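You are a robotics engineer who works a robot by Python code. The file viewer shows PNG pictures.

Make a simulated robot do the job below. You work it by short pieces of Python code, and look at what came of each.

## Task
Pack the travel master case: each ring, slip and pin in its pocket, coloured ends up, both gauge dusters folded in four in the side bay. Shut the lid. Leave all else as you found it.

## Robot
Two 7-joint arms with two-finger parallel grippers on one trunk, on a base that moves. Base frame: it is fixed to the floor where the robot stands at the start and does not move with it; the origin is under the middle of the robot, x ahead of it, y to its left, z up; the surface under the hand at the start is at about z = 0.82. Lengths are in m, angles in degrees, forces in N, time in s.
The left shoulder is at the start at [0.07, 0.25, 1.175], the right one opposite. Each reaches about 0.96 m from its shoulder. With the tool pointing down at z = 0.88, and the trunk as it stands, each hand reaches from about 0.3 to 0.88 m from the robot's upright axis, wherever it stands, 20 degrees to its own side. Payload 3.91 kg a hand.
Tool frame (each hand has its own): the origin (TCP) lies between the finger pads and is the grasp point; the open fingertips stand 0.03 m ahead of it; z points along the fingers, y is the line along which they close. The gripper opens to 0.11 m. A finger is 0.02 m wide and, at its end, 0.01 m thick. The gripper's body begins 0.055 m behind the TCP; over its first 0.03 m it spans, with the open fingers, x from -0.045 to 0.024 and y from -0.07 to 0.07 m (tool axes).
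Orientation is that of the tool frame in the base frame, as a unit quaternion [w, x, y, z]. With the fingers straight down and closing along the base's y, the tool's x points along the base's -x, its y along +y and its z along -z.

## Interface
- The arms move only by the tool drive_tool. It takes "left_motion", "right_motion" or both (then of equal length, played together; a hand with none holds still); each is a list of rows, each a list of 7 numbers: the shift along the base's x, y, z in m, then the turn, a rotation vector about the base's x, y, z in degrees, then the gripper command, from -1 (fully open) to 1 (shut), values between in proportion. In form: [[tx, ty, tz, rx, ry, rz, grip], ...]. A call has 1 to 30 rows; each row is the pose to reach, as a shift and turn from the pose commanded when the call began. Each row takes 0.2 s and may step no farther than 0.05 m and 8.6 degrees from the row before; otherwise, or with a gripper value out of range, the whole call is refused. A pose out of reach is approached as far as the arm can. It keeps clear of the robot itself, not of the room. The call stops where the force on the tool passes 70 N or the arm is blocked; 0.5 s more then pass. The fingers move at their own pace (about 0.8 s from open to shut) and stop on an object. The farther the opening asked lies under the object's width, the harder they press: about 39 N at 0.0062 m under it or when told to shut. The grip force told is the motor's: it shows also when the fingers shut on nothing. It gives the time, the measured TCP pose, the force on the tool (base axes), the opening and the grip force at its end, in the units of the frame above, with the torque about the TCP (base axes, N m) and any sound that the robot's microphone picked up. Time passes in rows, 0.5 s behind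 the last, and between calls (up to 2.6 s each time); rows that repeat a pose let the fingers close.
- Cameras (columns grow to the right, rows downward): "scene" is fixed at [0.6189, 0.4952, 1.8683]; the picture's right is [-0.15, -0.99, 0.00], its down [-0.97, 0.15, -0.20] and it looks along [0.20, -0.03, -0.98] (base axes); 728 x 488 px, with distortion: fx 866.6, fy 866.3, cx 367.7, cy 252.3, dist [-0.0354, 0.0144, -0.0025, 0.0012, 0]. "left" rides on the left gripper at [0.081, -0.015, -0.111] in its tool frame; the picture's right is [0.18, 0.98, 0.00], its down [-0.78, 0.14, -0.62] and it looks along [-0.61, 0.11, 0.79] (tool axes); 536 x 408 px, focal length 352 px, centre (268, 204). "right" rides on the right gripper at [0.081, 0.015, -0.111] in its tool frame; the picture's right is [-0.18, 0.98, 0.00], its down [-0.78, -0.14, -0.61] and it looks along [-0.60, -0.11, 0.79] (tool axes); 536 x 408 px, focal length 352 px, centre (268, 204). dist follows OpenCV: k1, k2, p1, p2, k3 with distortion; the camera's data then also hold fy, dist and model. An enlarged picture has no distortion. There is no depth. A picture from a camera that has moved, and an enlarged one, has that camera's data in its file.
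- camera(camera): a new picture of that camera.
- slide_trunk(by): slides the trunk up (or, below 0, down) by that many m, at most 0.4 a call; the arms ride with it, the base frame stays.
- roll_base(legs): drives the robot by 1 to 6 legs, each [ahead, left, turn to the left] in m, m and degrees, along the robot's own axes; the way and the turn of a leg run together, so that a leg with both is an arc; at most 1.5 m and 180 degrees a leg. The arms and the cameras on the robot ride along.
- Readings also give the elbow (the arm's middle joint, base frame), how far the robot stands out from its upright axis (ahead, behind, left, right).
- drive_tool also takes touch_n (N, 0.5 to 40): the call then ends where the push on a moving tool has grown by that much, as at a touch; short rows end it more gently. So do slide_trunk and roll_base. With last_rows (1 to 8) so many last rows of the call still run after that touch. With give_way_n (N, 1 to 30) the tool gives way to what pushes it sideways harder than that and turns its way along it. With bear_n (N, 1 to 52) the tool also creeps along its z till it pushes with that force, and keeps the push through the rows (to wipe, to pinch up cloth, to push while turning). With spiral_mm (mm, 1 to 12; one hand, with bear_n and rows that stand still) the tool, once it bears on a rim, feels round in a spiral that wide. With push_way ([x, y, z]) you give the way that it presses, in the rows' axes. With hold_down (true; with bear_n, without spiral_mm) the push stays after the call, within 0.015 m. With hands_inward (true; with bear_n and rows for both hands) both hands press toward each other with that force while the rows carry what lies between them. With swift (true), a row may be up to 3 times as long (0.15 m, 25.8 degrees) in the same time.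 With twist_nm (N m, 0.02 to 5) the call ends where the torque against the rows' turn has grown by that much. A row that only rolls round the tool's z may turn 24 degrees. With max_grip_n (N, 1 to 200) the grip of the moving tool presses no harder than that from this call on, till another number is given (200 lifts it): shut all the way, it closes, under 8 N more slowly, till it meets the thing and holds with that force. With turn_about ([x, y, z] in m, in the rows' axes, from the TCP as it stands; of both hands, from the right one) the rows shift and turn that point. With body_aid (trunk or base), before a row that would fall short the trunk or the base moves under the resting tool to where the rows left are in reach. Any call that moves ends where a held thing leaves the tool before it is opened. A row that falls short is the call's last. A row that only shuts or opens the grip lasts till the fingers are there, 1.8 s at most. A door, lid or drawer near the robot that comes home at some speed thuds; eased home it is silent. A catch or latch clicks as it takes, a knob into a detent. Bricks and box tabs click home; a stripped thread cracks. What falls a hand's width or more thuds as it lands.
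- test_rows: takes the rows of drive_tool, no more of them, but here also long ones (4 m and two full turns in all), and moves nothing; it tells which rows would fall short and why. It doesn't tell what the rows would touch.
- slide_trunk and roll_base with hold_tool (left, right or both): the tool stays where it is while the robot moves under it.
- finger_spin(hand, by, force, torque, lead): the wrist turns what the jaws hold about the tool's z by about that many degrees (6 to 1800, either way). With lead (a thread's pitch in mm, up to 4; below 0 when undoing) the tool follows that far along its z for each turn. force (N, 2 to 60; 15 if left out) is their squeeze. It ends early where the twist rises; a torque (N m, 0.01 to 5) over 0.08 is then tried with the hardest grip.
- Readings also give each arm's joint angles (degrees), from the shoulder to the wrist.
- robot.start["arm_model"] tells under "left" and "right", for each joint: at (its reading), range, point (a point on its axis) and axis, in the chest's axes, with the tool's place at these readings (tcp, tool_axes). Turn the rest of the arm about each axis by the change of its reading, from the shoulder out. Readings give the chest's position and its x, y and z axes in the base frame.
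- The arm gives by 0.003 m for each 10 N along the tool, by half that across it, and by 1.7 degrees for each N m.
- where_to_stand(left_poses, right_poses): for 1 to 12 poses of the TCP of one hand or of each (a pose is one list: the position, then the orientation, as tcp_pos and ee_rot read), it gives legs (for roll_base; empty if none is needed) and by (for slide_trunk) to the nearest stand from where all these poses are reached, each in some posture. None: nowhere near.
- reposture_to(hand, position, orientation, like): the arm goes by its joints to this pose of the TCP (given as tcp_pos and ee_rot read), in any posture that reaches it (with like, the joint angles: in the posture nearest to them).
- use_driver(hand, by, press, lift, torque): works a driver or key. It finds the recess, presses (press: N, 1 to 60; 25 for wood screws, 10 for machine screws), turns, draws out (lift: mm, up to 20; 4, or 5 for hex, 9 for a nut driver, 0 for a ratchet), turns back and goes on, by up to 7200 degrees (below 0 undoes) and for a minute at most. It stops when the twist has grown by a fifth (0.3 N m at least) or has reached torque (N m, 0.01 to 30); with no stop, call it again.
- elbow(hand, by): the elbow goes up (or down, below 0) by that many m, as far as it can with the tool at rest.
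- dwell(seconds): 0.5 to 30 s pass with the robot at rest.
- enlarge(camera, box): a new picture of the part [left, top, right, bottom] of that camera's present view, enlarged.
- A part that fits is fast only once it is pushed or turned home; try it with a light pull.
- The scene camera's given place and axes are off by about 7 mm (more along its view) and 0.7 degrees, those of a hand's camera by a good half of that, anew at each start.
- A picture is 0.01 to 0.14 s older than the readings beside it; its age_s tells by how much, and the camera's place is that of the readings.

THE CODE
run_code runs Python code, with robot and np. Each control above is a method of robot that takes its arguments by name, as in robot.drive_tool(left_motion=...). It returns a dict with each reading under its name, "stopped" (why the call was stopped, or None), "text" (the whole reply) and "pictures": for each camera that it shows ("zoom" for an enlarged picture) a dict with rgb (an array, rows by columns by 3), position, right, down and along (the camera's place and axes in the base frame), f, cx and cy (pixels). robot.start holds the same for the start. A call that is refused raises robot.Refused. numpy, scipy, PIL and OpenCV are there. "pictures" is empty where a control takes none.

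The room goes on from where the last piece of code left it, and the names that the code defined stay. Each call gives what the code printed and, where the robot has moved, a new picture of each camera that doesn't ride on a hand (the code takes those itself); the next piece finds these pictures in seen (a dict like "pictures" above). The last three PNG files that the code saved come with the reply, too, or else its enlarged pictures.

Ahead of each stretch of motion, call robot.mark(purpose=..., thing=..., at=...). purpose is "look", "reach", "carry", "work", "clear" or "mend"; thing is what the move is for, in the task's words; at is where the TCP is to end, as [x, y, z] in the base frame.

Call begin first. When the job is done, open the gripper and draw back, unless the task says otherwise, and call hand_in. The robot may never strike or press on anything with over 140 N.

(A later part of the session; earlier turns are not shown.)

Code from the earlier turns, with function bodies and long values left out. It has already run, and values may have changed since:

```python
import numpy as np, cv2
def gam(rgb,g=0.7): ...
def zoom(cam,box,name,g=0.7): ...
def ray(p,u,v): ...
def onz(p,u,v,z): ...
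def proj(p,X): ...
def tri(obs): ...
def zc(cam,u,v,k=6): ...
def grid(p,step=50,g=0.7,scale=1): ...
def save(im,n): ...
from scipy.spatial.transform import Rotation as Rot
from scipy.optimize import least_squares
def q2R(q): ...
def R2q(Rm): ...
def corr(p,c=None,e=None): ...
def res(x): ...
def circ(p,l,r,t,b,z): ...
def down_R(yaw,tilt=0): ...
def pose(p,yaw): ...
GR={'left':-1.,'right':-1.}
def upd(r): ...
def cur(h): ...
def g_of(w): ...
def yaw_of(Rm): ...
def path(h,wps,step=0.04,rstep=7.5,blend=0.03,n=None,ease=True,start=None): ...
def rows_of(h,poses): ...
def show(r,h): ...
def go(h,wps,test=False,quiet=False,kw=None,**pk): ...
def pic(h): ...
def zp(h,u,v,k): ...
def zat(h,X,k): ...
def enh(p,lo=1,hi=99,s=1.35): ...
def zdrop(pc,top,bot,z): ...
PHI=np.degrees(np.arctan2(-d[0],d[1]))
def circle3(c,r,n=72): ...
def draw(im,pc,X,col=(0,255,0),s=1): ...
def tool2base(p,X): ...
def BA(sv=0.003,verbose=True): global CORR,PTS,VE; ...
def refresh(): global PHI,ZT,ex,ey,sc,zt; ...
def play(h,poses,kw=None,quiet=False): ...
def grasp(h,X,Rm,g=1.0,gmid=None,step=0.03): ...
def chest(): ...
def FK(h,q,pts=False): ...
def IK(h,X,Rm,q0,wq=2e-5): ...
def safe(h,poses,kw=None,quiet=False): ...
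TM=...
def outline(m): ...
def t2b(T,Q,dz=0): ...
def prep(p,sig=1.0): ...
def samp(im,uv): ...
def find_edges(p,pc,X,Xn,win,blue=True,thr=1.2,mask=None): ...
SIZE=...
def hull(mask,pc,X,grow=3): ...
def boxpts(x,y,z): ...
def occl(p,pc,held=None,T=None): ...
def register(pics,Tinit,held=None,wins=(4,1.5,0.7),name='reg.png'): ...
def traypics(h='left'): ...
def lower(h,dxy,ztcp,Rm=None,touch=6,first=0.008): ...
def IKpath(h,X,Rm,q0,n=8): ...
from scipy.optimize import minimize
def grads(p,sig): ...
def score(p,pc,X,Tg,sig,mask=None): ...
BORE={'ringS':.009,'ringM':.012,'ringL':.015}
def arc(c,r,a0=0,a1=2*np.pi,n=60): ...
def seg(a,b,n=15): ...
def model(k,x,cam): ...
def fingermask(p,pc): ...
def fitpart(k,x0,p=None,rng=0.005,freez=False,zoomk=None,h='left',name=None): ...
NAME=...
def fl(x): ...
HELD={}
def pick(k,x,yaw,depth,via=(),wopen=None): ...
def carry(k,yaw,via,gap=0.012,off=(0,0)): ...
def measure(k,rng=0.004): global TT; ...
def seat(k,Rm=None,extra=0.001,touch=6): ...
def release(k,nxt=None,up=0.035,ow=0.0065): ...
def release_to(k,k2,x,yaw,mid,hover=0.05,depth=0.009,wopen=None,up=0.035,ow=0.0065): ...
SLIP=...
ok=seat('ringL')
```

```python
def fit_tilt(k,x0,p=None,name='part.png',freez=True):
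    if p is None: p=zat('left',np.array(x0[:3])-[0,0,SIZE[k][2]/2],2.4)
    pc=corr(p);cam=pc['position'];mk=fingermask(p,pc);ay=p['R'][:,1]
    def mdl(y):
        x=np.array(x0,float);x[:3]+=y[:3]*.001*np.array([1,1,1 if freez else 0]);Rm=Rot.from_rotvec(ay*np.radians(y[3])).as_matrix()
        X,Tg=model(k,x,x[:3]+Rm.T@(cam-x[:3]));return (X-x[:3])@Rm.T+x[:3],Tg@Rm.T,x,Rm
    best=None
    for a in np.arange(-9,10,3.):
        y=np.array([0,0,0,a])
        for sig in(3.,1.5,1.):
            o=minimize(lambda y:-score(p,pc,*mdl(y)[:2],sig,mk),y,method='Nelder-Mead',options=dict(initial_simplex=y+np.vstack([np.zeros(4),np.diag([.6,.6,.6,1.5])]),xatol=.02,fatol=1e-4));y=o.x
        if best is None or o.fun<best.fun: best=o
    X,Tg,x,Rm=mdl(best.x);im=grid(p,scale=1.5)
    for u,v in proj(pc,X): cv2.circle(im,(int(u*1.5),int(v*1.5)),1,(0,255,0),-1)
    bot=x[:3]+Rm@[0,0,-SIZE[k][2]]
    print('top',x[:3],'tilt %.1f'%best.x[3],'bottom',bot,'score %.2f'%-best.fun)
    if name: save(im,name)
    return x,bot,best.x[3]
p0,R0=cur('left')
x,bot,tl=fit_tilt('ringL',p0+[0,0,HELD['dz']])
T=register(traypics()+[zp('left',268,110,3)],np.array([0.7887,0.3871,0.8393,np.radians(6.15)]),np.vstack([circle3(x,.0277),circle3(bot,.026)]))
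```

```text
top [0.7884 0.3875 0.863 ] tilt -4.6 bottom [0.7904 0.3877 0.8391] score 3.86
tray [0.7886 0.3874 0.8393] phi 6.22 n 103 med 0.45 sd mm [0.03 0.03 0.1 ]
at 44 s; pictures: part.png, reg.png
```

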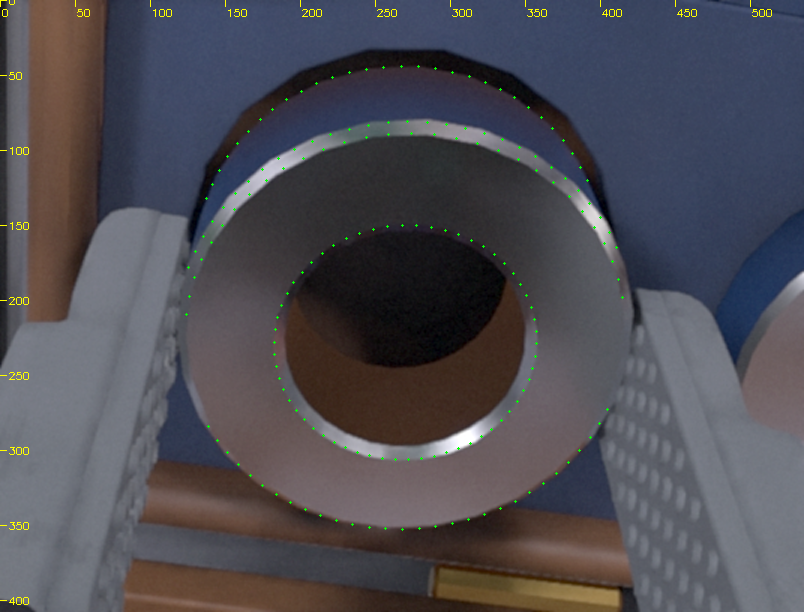

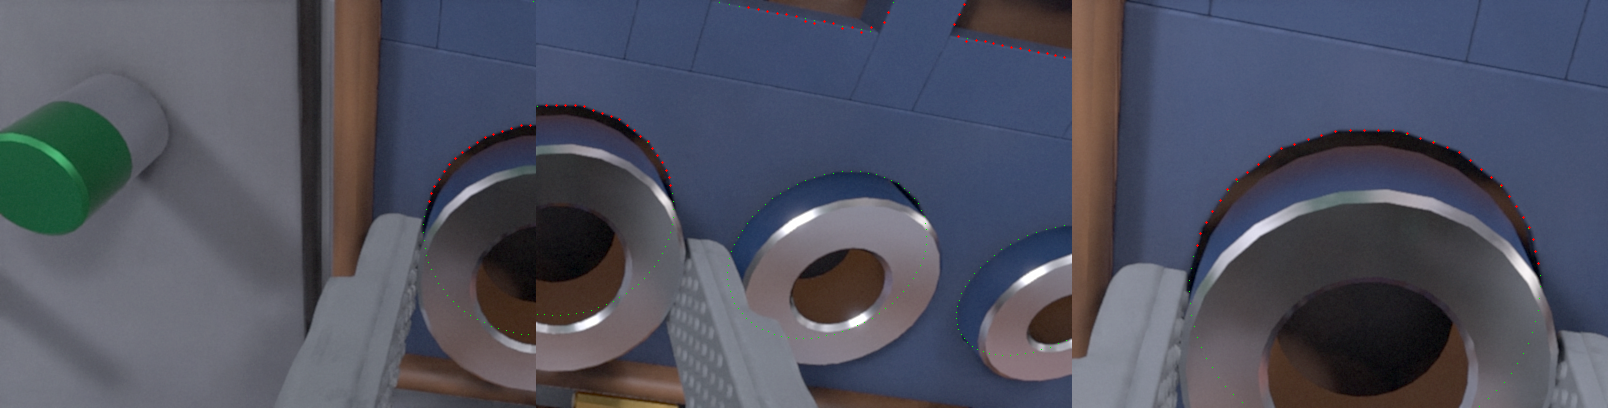

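```python
TT=T.copy()
p0,R0=cur('left')
robot.mark(purpose='mend',thing='large ring',at=fl(p0+[-0.001,0,-0.011]))
D=np.array([[-2.3,-.2,.3],[-2.3,-.2,-2.5],[-2.0,-.2,-5.5],[-1.4,-.2,-8.5],[-0.8,-.2,-11.5]])*1e-3
r=safe('left',[(p0+d,R0,1) for d in D],kw=dict(touch_n=9))
x,bot,tl=fit_tilt('ringL',cur('left')[0]+[0,0,HELD['dz']])
```

```text
left pos [0.7885 0.3873 0.8754] yaw 6.0 z [-0.002  0.002 -1.   ] F [-0.2, 0.8, 1.9] T [-0.03, 0.15, -0.01] w 0.0556 gf 38.8 q [90.8, 51.5, -98.5, 97.7, 89.3, -82.2, 52.3]
  > left joints allow a turn about the tool's z of: [220.0, -120.0]
top [0.7877 0.3875 0.854 ] tilt -2.7 bottom [0.7888 0.3876 0.8301] score 3.50
at 45 s; pictures: scene, part.png
```

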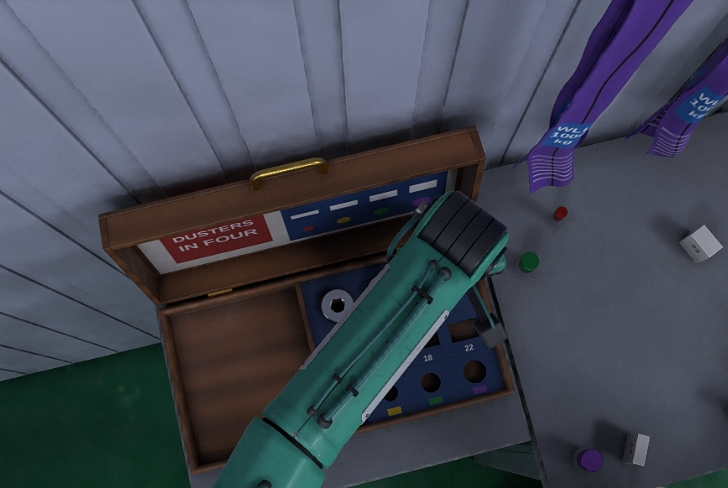

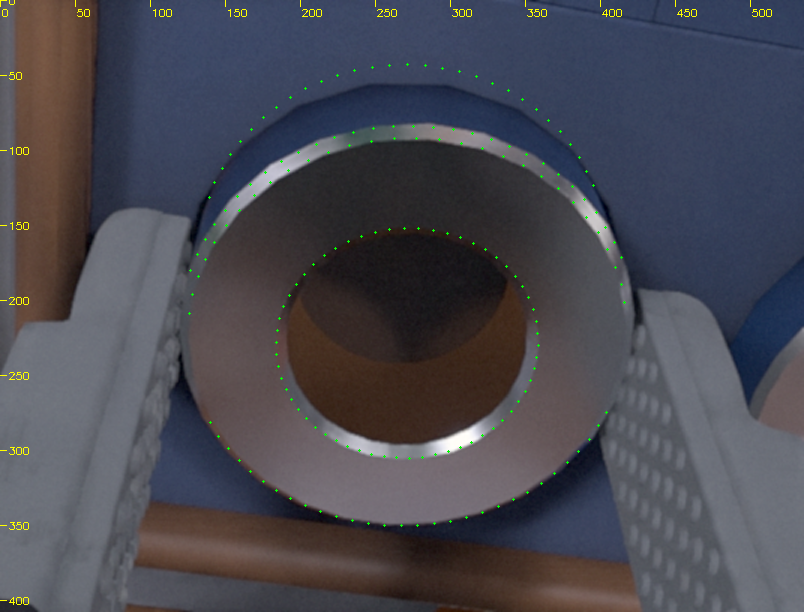

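```python
release_to('ringL','22',SLIP['22'],28,[([0.765,0.30,0.945],down_R(10))],hover=0.05,depth=0.018,ow=0.005,wopen=0.048)
x22,im=fitpart('22',SLIP['22'],name='part.png');fitpart('22',x22,freez=True,rng=0)
L4=pic('left');save(grid(L4,scale=2),'l.png')
save(grid(zp('scene',395,300,4)),'s.png')
```

```text
left pos [0.7907 0.0614 0.9192] yaw 27.8 z [-0.001 -0.002 -1.   ] F [0.4, 0.3, 0.0] T [-0.05, 0.04, -0.01] w 0.048 gf 0.1 q [92.9, 12.6, -94.7, 83.6, 93.1, -86.1, 98.8]
  > left joints allow a turn about the tool's z of: [270.0, -70.0]
22 [0.7897 0.0644 0.8605] ang 29.0 from [0.7905 0.0625 0.8605] score 4.70
22 [0.7899 0.0646 0.8597] ang 28.9 from [0.7897 0.0644 0.8605] score 4.46
at 49 s; pictures: scene, part.png, l.png, s.png
```

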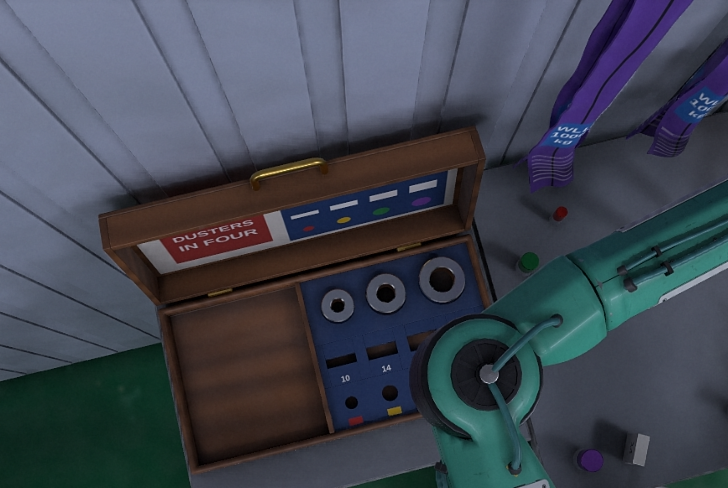

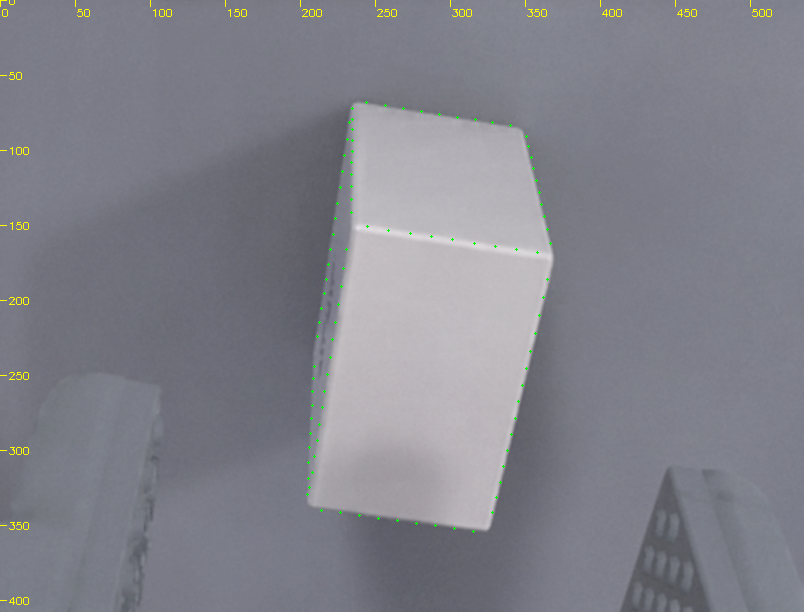

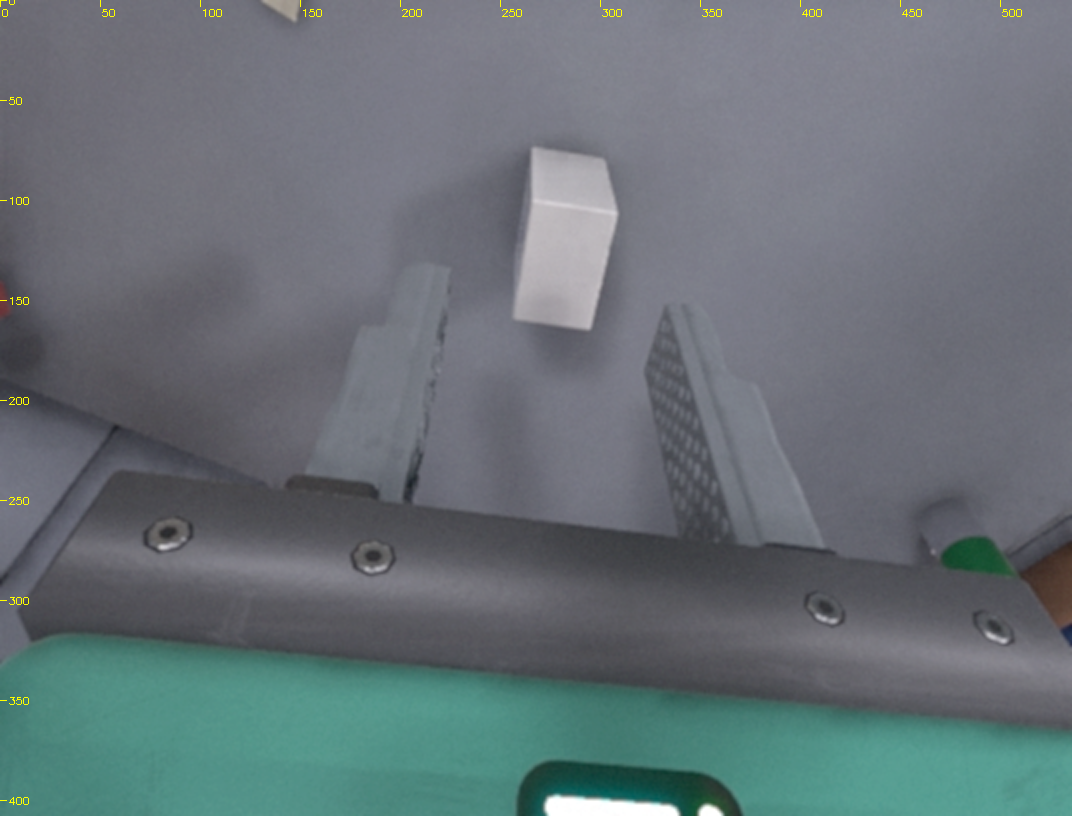

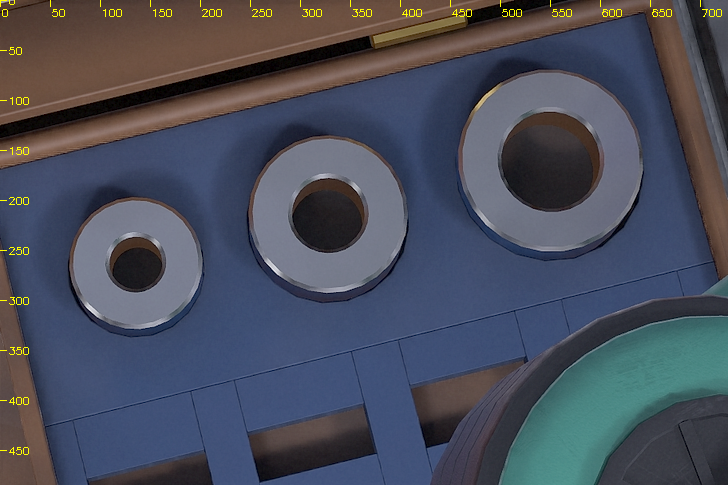

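```python
for k in SLIP: SIZE[k]=('r',SIZE[k][1],0.040)
def carry(k,yaw,via,gap=0.006,off=(0,0)):
    p0,R0=cur('left');X=t2b(TT,TM[k][1:3])[0];zH=X[2]+gap+SIZE[k][2]-HELD['dz']
    H=np.array([X[0]+off[0],X[1]+off[1],zH]);Rm=down_R(yaw)
    robot.mark(purpose='carry',thing=NAME[k],at=fl(H-[0,0,gap+0.011]))
    return safe('left',path('left',via(p0,R0,H,Rm)+[(H+[0,0,0.03],Rm,1),(H,Rm,1,0.012)]))
x22,_=fitpart('22',x22,rng=0.001);x22z,_=fitpart('22',x22,freez=True,rng=0)
pick('22',x22z,np.degrees(x22[3]),0.022)
carry('22',96.1,lambda p0,R0,H,Rm:[(p0+[0,0,0.06],R0,1,0.03),(H+[0.005,-0.06,0.055],down_R(90),1)])
measure('22')
```

```text
22 [0.7896 0.0643 0.8605] ang 29.0 from [0.7897 0.0644 0.8605] score 4.71
22 [0.7897 0.0644 0.8603] ang 29.0 from [0.7896 0.0643 0.8605] score 4.53
left pos [0.7898 0.0648 0.8682] yaw 29.0 z [-0.001  0.002 -1.   ] F [0.2, 1.1, 0.7] T [-0.03, 0.04, -0.01] w 0.0214 gf 39.3 q [89.5, 12.7, -97.7, 83.4, 90.2, -82.2, 100.1]
  > left joints allow a turn about the tool's z of: [270.0, -70.0]
left pos [0.7261 0.3688 0.8941] yaw 96.2 z [-0.     0.003 -1.   ] F [0.3, 0.3, -1.7] T [-0.05, 0.04, 0.0] w 0.0214 gf 39.0 q [94.5, 55.7, -100.3, 110.8, 89.7, -83.0, 151.3]
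  > left joints allow a turn about the tool's z of: [320.0, -20.0]
22 [0.7258 0.3676 0.8862] ang 95.9 from [0.7261 0.3688 0.8862] score 2.81
22 [0.7257 0.3678 0.8859] ang 96.0 from [0.7258 0.3676 0.8862] score 2.94
tray [0.7791 0.4109 0.8386] phi 17.77 n 41 med 0.11 sd mm [0.16 0.4  0.28]
pocket [0.7214 0.3809 0.8386] shift mm [-4.36 13.33] gap mm 7.5 dyaw 11.91
at 55 s; pictures: scene, reg.png, part.png
```

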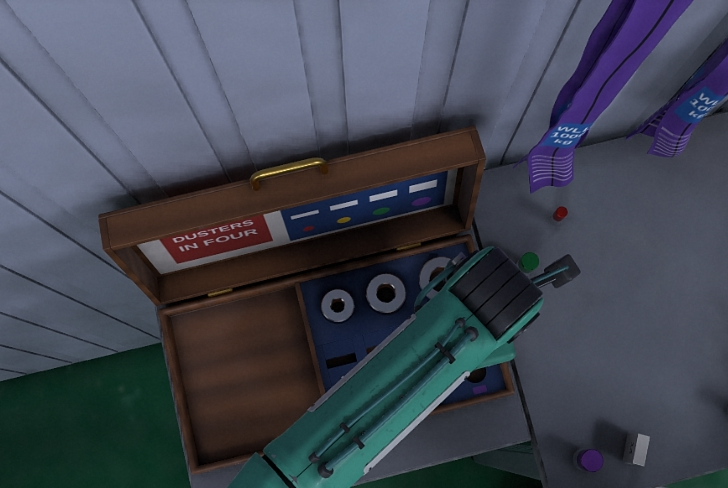

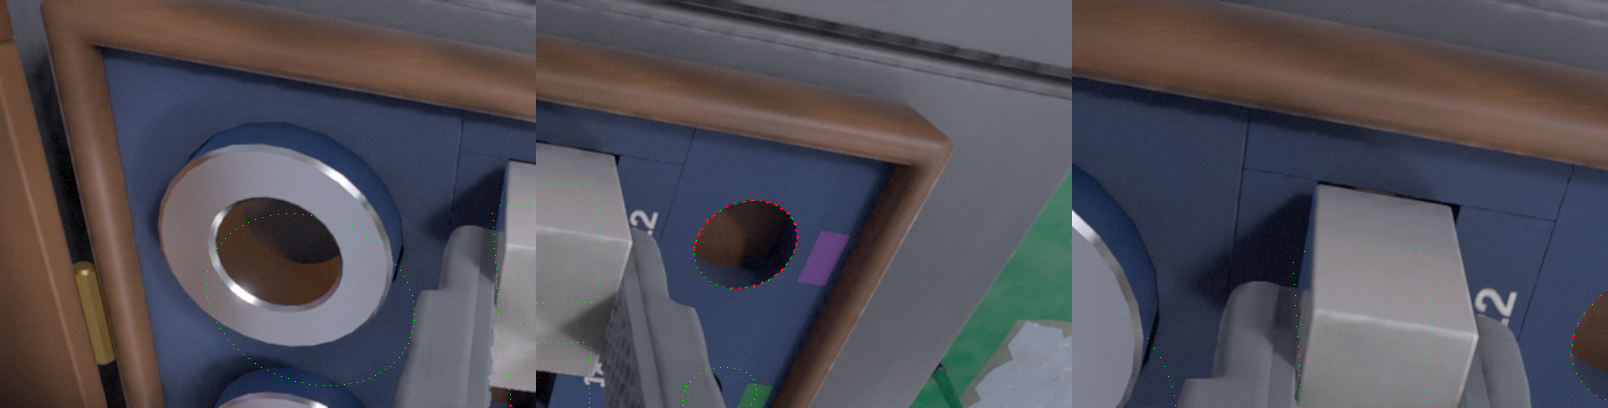

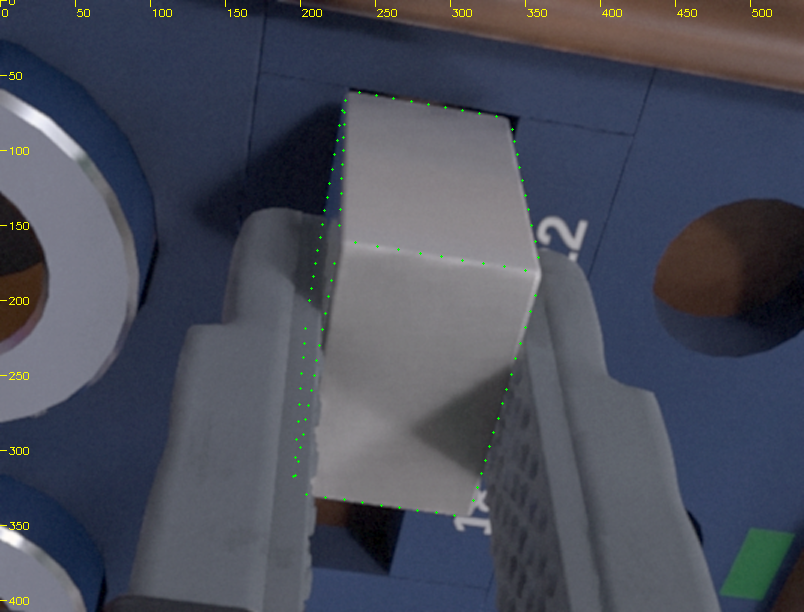

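```python
TT=np.array([0.7886,0.3874,0.8393,np.radians(6.15)])
def register(pics,Tinit,held=None,wins=(3.5,1.5,0.7),name='reg.png',syaw=0.15):
    T=np.array(Tinit,float);Qs,Ns=zip(*[outline(m) for k,m in TM.items()]);Q=np.vstack(Qs);N=np.vstack(Ns)
    for win in wins:
        E=[]
        for p in pics:
            pc=corr(p);i,uv,n=find_edges(p,pc,t2b(T,Q),t2b(T,Q+N*.001),win,mask=occl(p,pc,held,T))
            if len(i): E.append((pc,Q[i],uv,n,p))
        def f(x,fs):
            r=np.concatenate([((proj(pc,t2b(x,q))-uv)*n).sum(1) for pc,q,uv,n,_ in E])
            r=np.sign(r)*fs*np.sqrt(np.log1p((r/fs)**2))
            return np.r_[r,(x[2]-Tinit[2])/.001,np.degrees(x[3]-Tinit[3])/syaw]
        for fs in(win*2,0.8):
            s=least_squares(f,T,args=(fs,),x_scale=[.001,.001,.001,.01]);T=s.x
    cov=np.linalg.inv(s.jac.T@s.jac)
    print('tray',T[:3],'phi %.2f'%np.degrees(T[3]),'n',len(s.fun),'med %.2f'%np.median(abs(s.fun)),'sd mm',(np.sqrt(np.diag(cov))[:3]*500).round(2))
    ims=[]
    for pc,q,uv,n,p in E:
        im=gam(p['rgb']).copy()
        for u,v in proj(pc,t2b(T,Q)):
            if 0<=u<im.shape[1] and 0<=v<im.shape[0]: cv2.circle(im,(int(u),int(v)),1,(0,255,0),-1)
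        for u,v in uv: cv2.circle(im,(int(u),int(v)),1,(255,0,0),-1)
        ims.append(im)
    if name: save(np.hstack(ims),name)
    return T
def traypics(h='left'): return [zp(h,140,150,2),zp(h,400,170,2)]
def measure(k,rng=0.004):
    global TT
    p0,R0=cur('left');x0=p0+[0,0,HELD['dz']]
    if SIZE[k][0]=='r': x0=np.r_[x0,np.radians(yaw_of(R0))]
    x,im=fitpart(k,x0,rng=rng);x2,_=fitpart(k,x,rng=0,freez=True)
    s=SIZE[k]
    if s[0]=='c': held=np.vstack([circle3(x[:3],s[1]+.0003),circle3(x[:3]-[0,0,s[2]],s[1]+.0003)])
    else: held=x[:3]+boxpts([-.0175,.0175],[-s[1],s[1]],[0,-s[2]])@Rot.from_euler('z',x[3]).as_matrix().T
    T=register(traypics()+[zp('left',268,130,3)],TT,held)
    X=t2b(T,TM[k][1:3])[0];d=X-x[:3]
    z=zat('left',X,5 if k not in BORE else 3);i2=grid(z,scale=1.5);pc=corr(z)
    for u,v in proj(pc,t2b(T,outline(TM[k])[0])): cv2.circle(i2,(int(u*1.5),int(v*1.5)),1,(0,255,0),-1)
    for u,v in proj(pc,model(k,x,pc['position'])[0]): cv2.circle(i2,(int(u*1.5),int(v*1.5)),1,(255,0,0),-1)
    save(np.hstack([im,i2]),'part.png')
    print('pocket',X,'shift mm',(d[:2]*1000).round(2),'gap mm %.1f'%((x[2]-s[2]-X[2])*1000),('dyaw %.2f'%((np.degrees(T[3]+np.pi/2-x[3])+90)%180-90) if s[0]=='r' else ''))
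    HELD.update(x=x,T=T,d=d[:2],gap=x[2]-s[2]-X[2])
measure('22')
```

```text
22 [0.7258 0.3676 0.8862] ang 96.0 from [0.7261 0.3688 0.8862] score 2.85
22 [0.7258 0.3678 0.8859] ang 95.8 from [0.7258 0.3676 0.8862] score 2.98
tray [0.7864 0.3881 0.8396] phi 6.11 n 54 med 0.26 sd mm [0.07 0.12 0.15]
pocket [0.7238 0.3704 0.8396] shift mm [-1.97  2.79] gap mm 6.6 dyaw 0.15
at 55 s; pictures: reg.png, part.png
```

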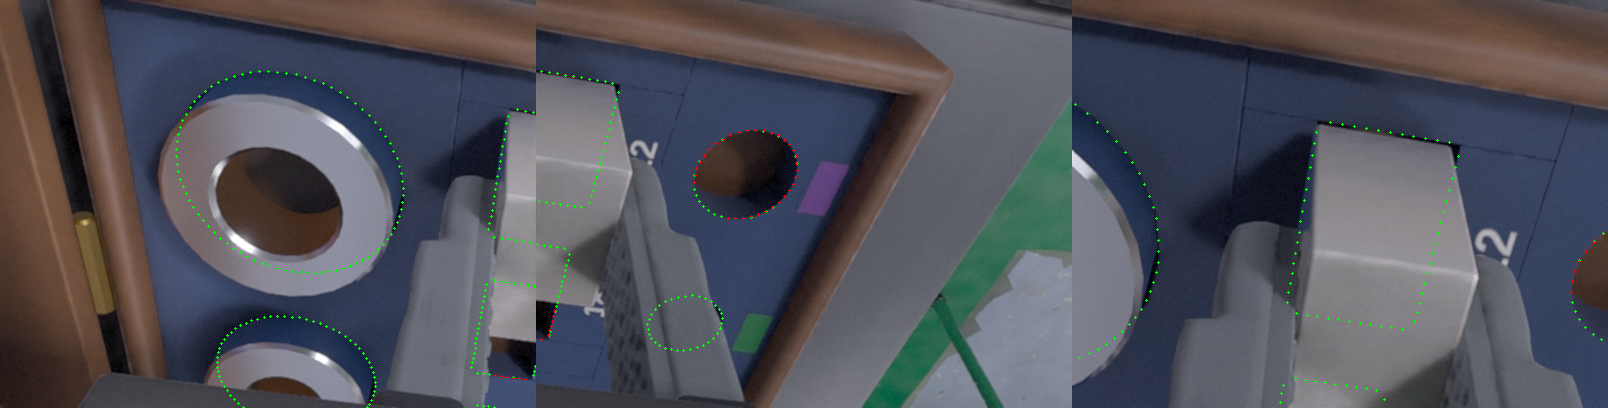

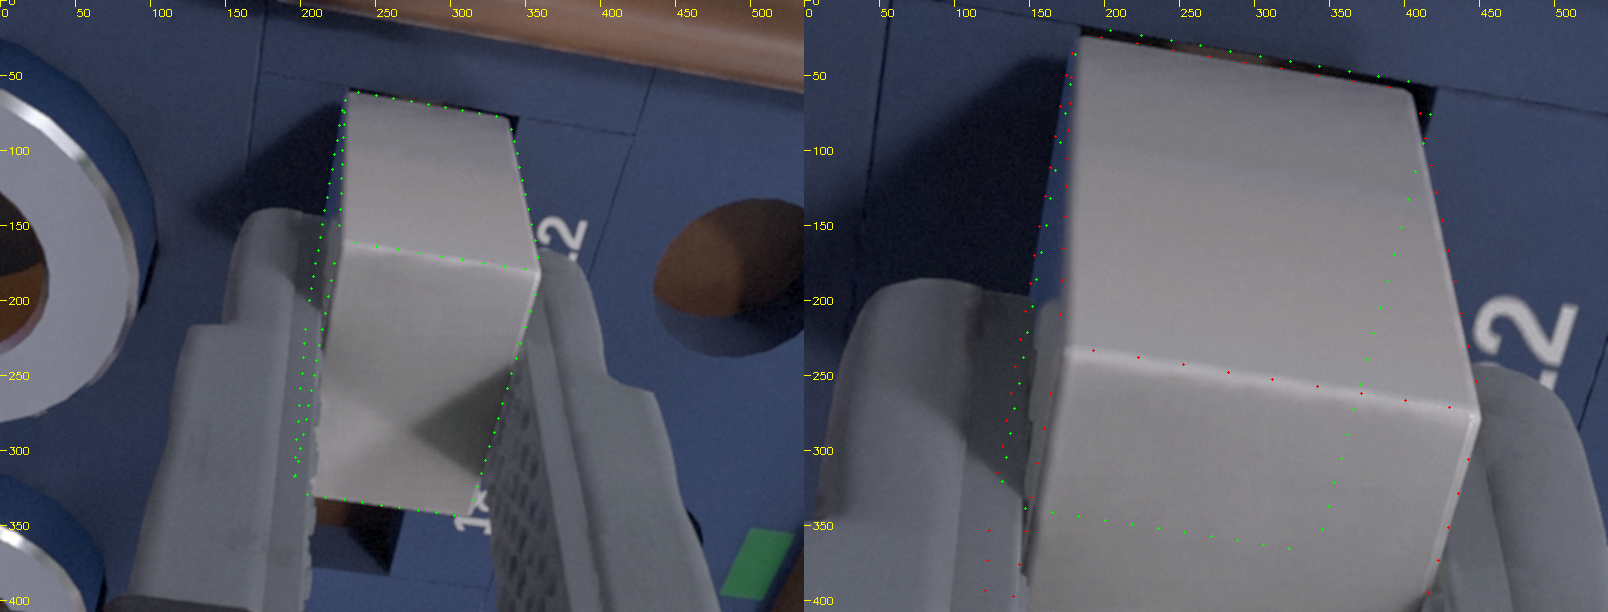

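```python
def lower(h,dxy,ztcp,Rm=None,touch=6,first=0.002,gap=0.006):
    p0,R0=cur(h);Rm=R0 if Rm is None else Rm;g=GR[h]
    zs=[p0[2]-first,p0[2]-gap+0.001,p0[2]-gap-0.002];n=max(2,int(np.ceil((zs[-1]-ztcp)/0.005)));zs+=list(np.linspace(zs[-1],ztcp,n+1)[1:])
    return safe(h,[(np.array([p0[0]+dxy[0],p0[1]+dxy[1],z]),Rm,g) for z in zs],kw=dict(touch_n=touch))
def seat(k,Rm=None,extra=0.001,touch=5):
    p0,R0=cur('left');zs=p0[2]-HELD['gap']-0.0112
    robot.mark(purpose='carry',thing=NAME[k],at=fl([*(p0[:2]+HELD['d']),zs]))
    r=lower('left',HELD['d'],zs-extra,Rm=Rm,first=HELD['gap']*0.25,gap=HELD['gap'],touch=touch)
    p=cur('left')[0];e=p[2]-zs;print('above the seat by mm %.1f'%(e*1000),'xy err',((p-p0)[:2]-HELD['d'])*1000);return e<0.0022
ok=seat('22')
save(grid(zp('left',268,150,3),scale=1.5),'z.png')
```

```text
left pos [0.7239 0.3728 0.8899] yaw 96.2 z [ 0.001  0.004 -1.   ] F [0.9, 0.9, -0.1] T [0.05, 0.03, 0.01] w 0.0214 gf 39.3 q [94.0, 56.3, -100.2, 111.1, 89.2, -82.8, 151.1]
STOPPED: stopped in row 4 (left hand): the force on the tool changed by as much as was asked; the commanded pose now lies on the row's line, as far along as the tool got
  > left joints allow a turn about the tool's z of: [320.0, -20.0]
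  > stopped in row 4 (left hand): the force on the tool changed by as much as was asked; the commanded pose now lies on the row's line, as far along as the tool got
above the seat by mm 13.6 xy err [-0.2282  1.2068]
at 57 s; pictures: scene, z.png
```

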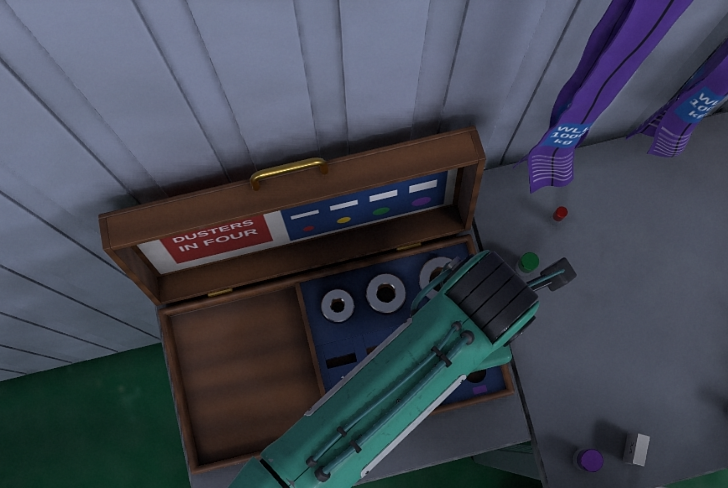

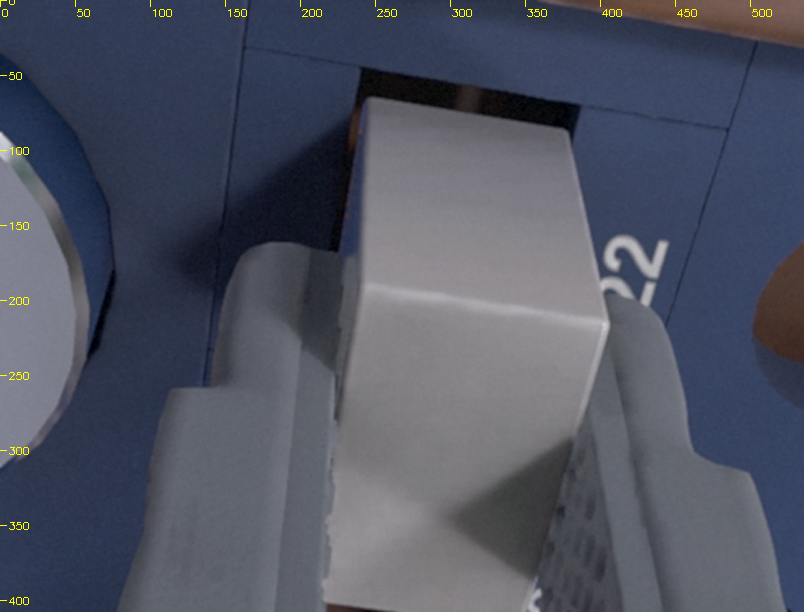

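```python
p0,R0=cur('left')
pz=zat('left',p0+[0,0,HELD['dz']-0.02],3)
for hh in(0.040,0.041,0.042,0.043):
    SIZE['22']=('r',0.011,hh)
    x,bot,tl=fit_tilt('22',np.r_[p0+[0,0,HELD['dz']],np.radians(96)],p=pz,name='part%d.png'%(hh*1000) if hh==0.042 else None)
held=x[:3]+boxpts([-.0175,.0175],[-.011,.011],[0,-.042])@Rot.from_euler('z',x[3]).as_matrix().T
T=register(traypics()+[zp('left',268,130,3)],TT+[-.002,.0007,0,0],held);print(t2b(T,TM['22'][1:3]))
```

```text
top [0.7236 0.3719 0.8819] tilt 0.8 bottom [0.7236 0.3714 0.8419] score 2.67
top [0.7236 0.3715 0.8819] tilt -0.6 bottom [0.7235 0.3719 0.8409] score 2.75
top [0.7227 0.3732 0.8801] tilt 0.4 bottom [0.7228 0.3728 0.8381] score 2.80
top [0.7227 0.3731 0.88  ] tilt -0.4 bottom [0.7227 0.3734 0.837 ] score 2.86
tray [0.7862 0.3882 0.8394] phi 6.14 n 83 med 0.23 sd mm [0.05 0.06 0.12]
[[0.7236 0.3704 0.8394]]
at 57 s; pictures: part42.png, reg.png
```

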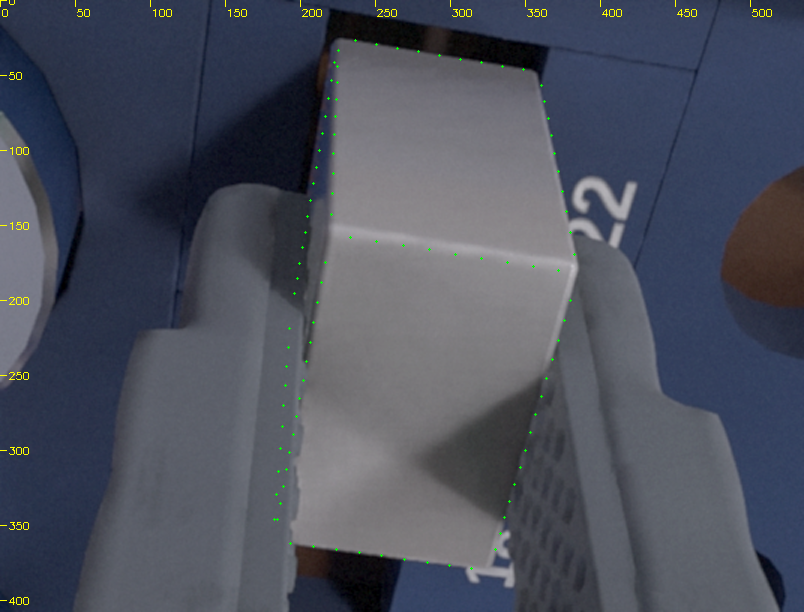

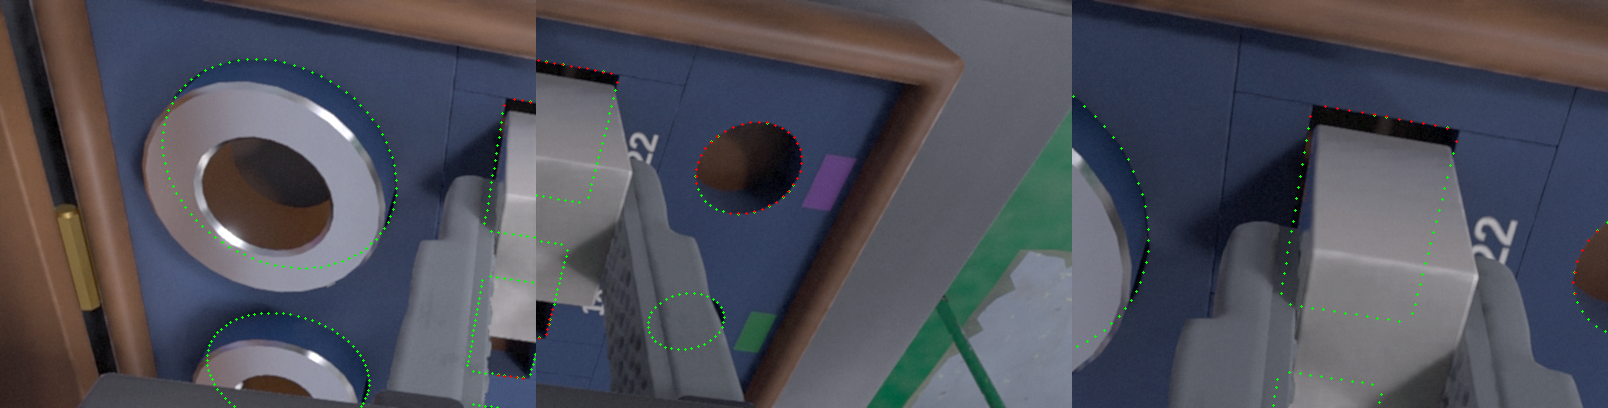

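```python
ZTAB=0.8178
for k in SLIP: SIZE[k]=('r',SIZE[k][1],0.041);SLIP[k][2]=ZTAB+0.041
T_side=T.copy()
p0,R0=cur('left')
robot.mark(purpose='mend',thing='slip 22',at=fl(p0+[0.0003,-0.002,-0.0112]))
D=np.array([[.3,-2.1,1.2],[.3,-2.1,-0.5],[.3,-2.1,-3.5],[.3,-2.1,-8],[.3,-2.1,-12.2]])*1e-3
r=safe('left',[(p0+d,R0,1) for d in D],kw=dict(touch_n=6));print((cur('left')[0]-p0)*1000)
save(grid(zp('left',268,150,3),scale=1.5),'z.png')
```

```text
left pos [0.724  0.3701 0.8785] yaw 96.2 z [ 0.001  0.004 -1.   ] F [0.3, 1.0, -0.8] T [-0.02, 0.0, 0.0] w 0.0214 gf 38.9 q [92.8, 55.9, -100.5, 110.9, 88.2, -81.8, 151.4]
  > left joints allow a turn about the tool's z of: [320.0, -20.0]
[  0.1  -2.7 -11.4]
at 58 s; pictures: scene, z.png
```

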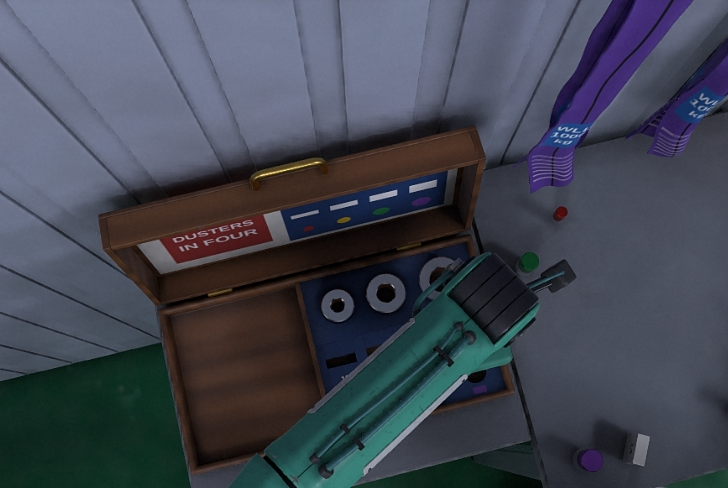

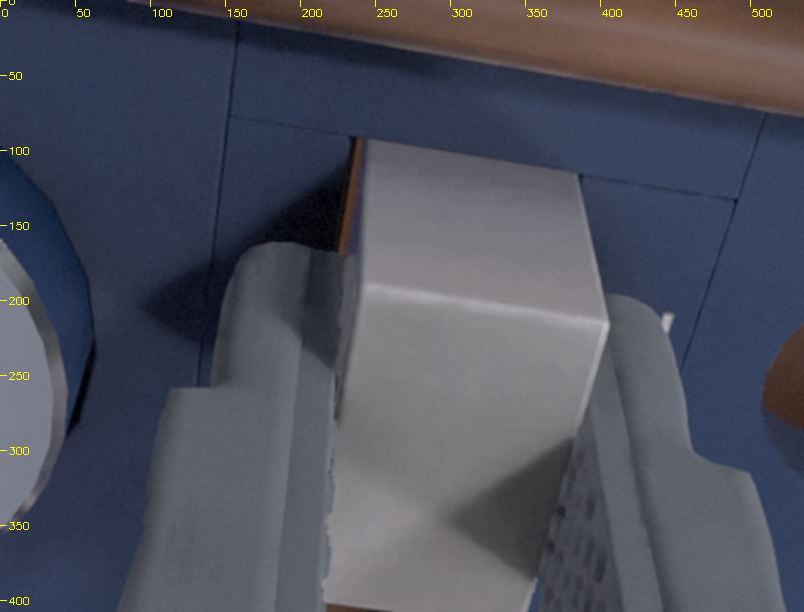

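```python
def tilt_R(yaw,tilt):
    """tool pointing down, then tipped by tilt toward where its camera looks"""
    return Rot.from_euler('z',yaw,degrees=True).as_matrix()@Rot.from_euler('y',-tilt,degrees=True).as_matrix()@down_R(0)
print(tilt_R(-90,30)[:,2])
tg=np.array([0.55,-0.42,1.22])
for yaw,tl in[(-80,30),(-90,35)]:
    go('right',[(tg,tilt_R(yaw,tl))],test=True)
robot.mark(purpose='look',thing='second gauge duster',at=fl(tg))
r=safe('right',path('right',[(tg,tilt_R(-85,33))]))
R3=pic('right');save(grid(R3,scale=2,g=.6),'r.png')
```

```text
[ 0.    -0.5   -0.866]
10 right hand would fall short: row 8, 9, 10 (row 8: joint 1, 6 at its end (1 is at the shoulder); short by 0.021 m and 3.0 degrees; another posture of the arm reaches the last pose; with body_aid the robot looks for a place from which the rows are in reach)
10 right hand would fall short: row 8, 9, 10 (row 8: joint 1, 6 at its end (1 is at the shoulder); short by 0.027 m and 5.0 degrees; another posture of the arm reaches the last pose; with body_aid the robot looks for a place from which the rows are in reach)
Traceback (most recent call last):
  File "code46", line 10, in <module>
    r=safe('right',path('right',[(tg,tilt_R(-85,33))]))
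  File "code26", line 4, in safe
    if 'every row is in reach' not in t: raise RuntimeError(t)
                                         ^^^^^^^^^^^^^^^^^^^^^
RuntimeError: right hand would fall short: row 8, 9, 10 (row 8: joint 1, 6 at its end (1 is at the shoulder); short by 0.025 m and 4.0 degrees; another posture of the arm reaches the last pose; with body_aid the robot looks for a place from which the rows are in reach)
at 58 s; pictures: scene
```

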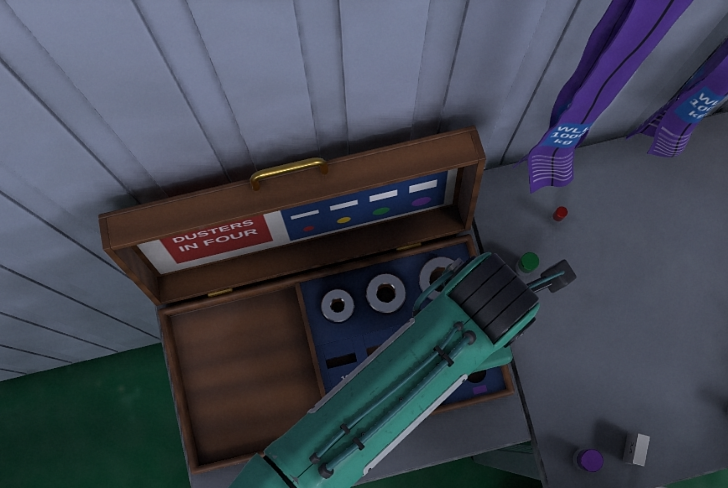

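```python
for tg in([0.60,-0.50,1.16],[0.62,-0.55,1.16],[0.55,-0.6,1.15]):
    tg=np.array(tg);r=go('right',[(tg,tilt_R(-88,35))],test=True)
    if 'every row is in reach' in r['text']: break
robot.mark(purpose='look',thing='second gauge duster',at=fl(tg))
r=safe('right',path('right',[(tg,tilt_R(-88,35))]))
R3=pic('right');save(grid(R3,scale=2,g=.6),'r.png')
```

```text
11 right hand would fall short: row 10, 11 (row 10: joint 1, 3, 6 at its end (1 is at the shoulder); short by 0.023 m and 3.0 degrees; another posture of the arm reaches the last pose; with body_aid the robot looks for a place from which the rows are in reach)
13 every row is in reach
right pos [ 0.6216 -0.5509  1.1595] yaw -88.0 z [ 0.023 -0.572 -0.82 ] F [0.0, 0.5, 0.1] T [-0.05, -0.01, -0.01] w 0.11 gf 0.0 q [168.9, 79.6, -146.5, 105.1, 69.5, -115.7, 95.4]
  > right joints allow a turn about the tool's z of: [0.0, 0.0]
at 61 s; pictures: scene, r.png
```

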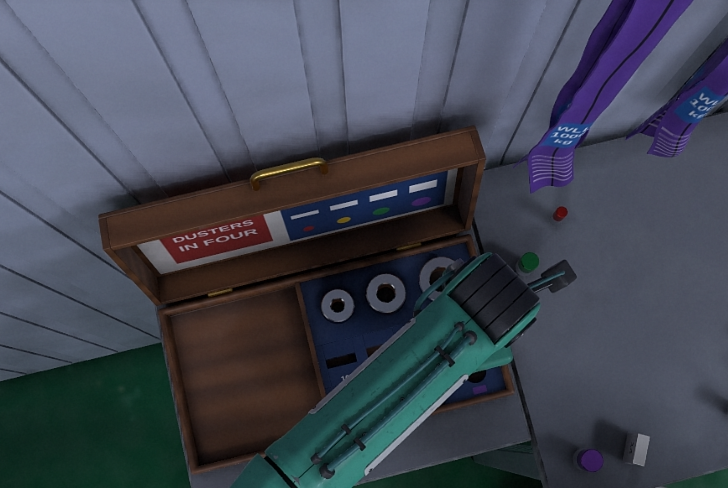

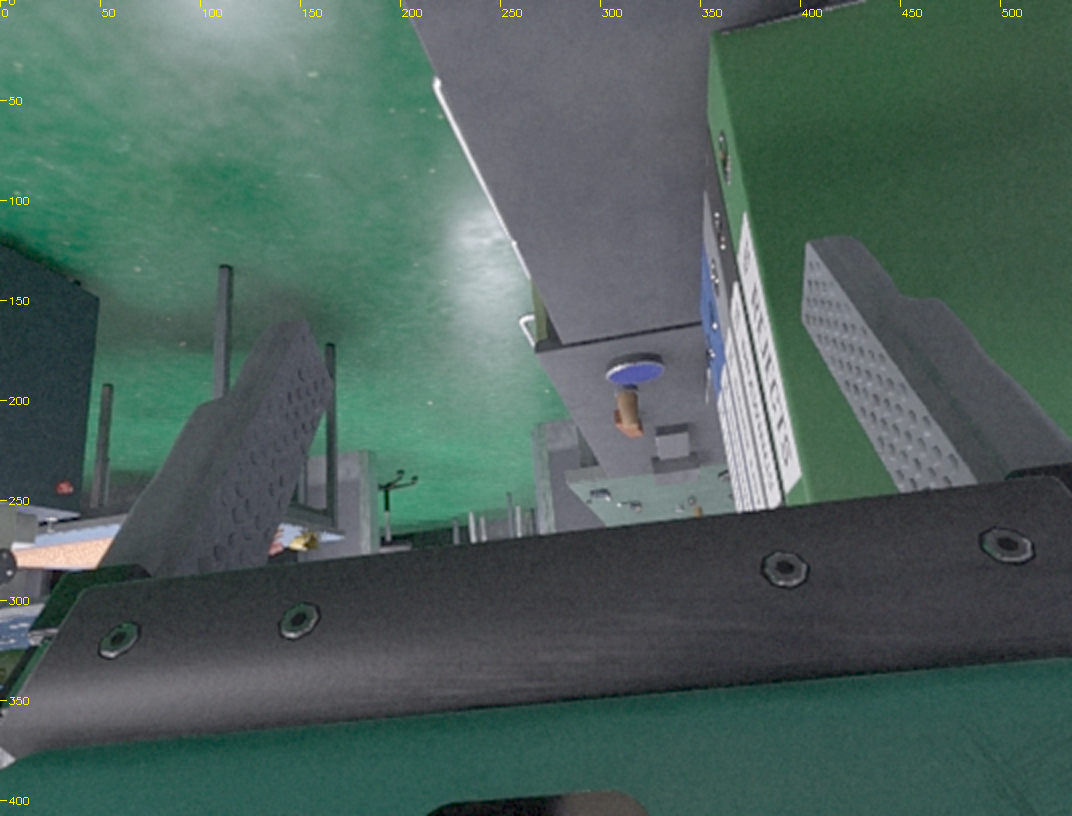

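```python
a=zp('right',60,270,4);b=zp('right',150,260,5);c=zp('right',320,220,4);d=zp('right',100,200,2)
f=lambda p:cv2.resize(gam(p['rgb'],.6)[::-1,::-1],None,fx=1.35,fy=1.35,interpolation=cv2.INTER_CUBIC)
save(np.vstack([np.hstack([f(a),f(b)]),np.hstack([f(c),f(d)])]),'m1.png')
pr=corr(R3)
print([onz(pr,u,v,0) for u,v in[(113,133),(53,192),(165,172),(49,149)]],onz(pr,30,275,.82),onz(pr,355,16,.866))
```

```text
[array([-0.4559, -2.311 ,  0.    ]), array([-1.4249, -3.08  ,  0.    ]), array([-0.3892, -2.9953,  0.    ]), array([-0.9441, -2.386 ,  0.    ])] [-1.0215 -2.4252  0.82  ] [ 0.7325 -0.7736  0.866 ]
at 61 s; pictures: m1.png
```

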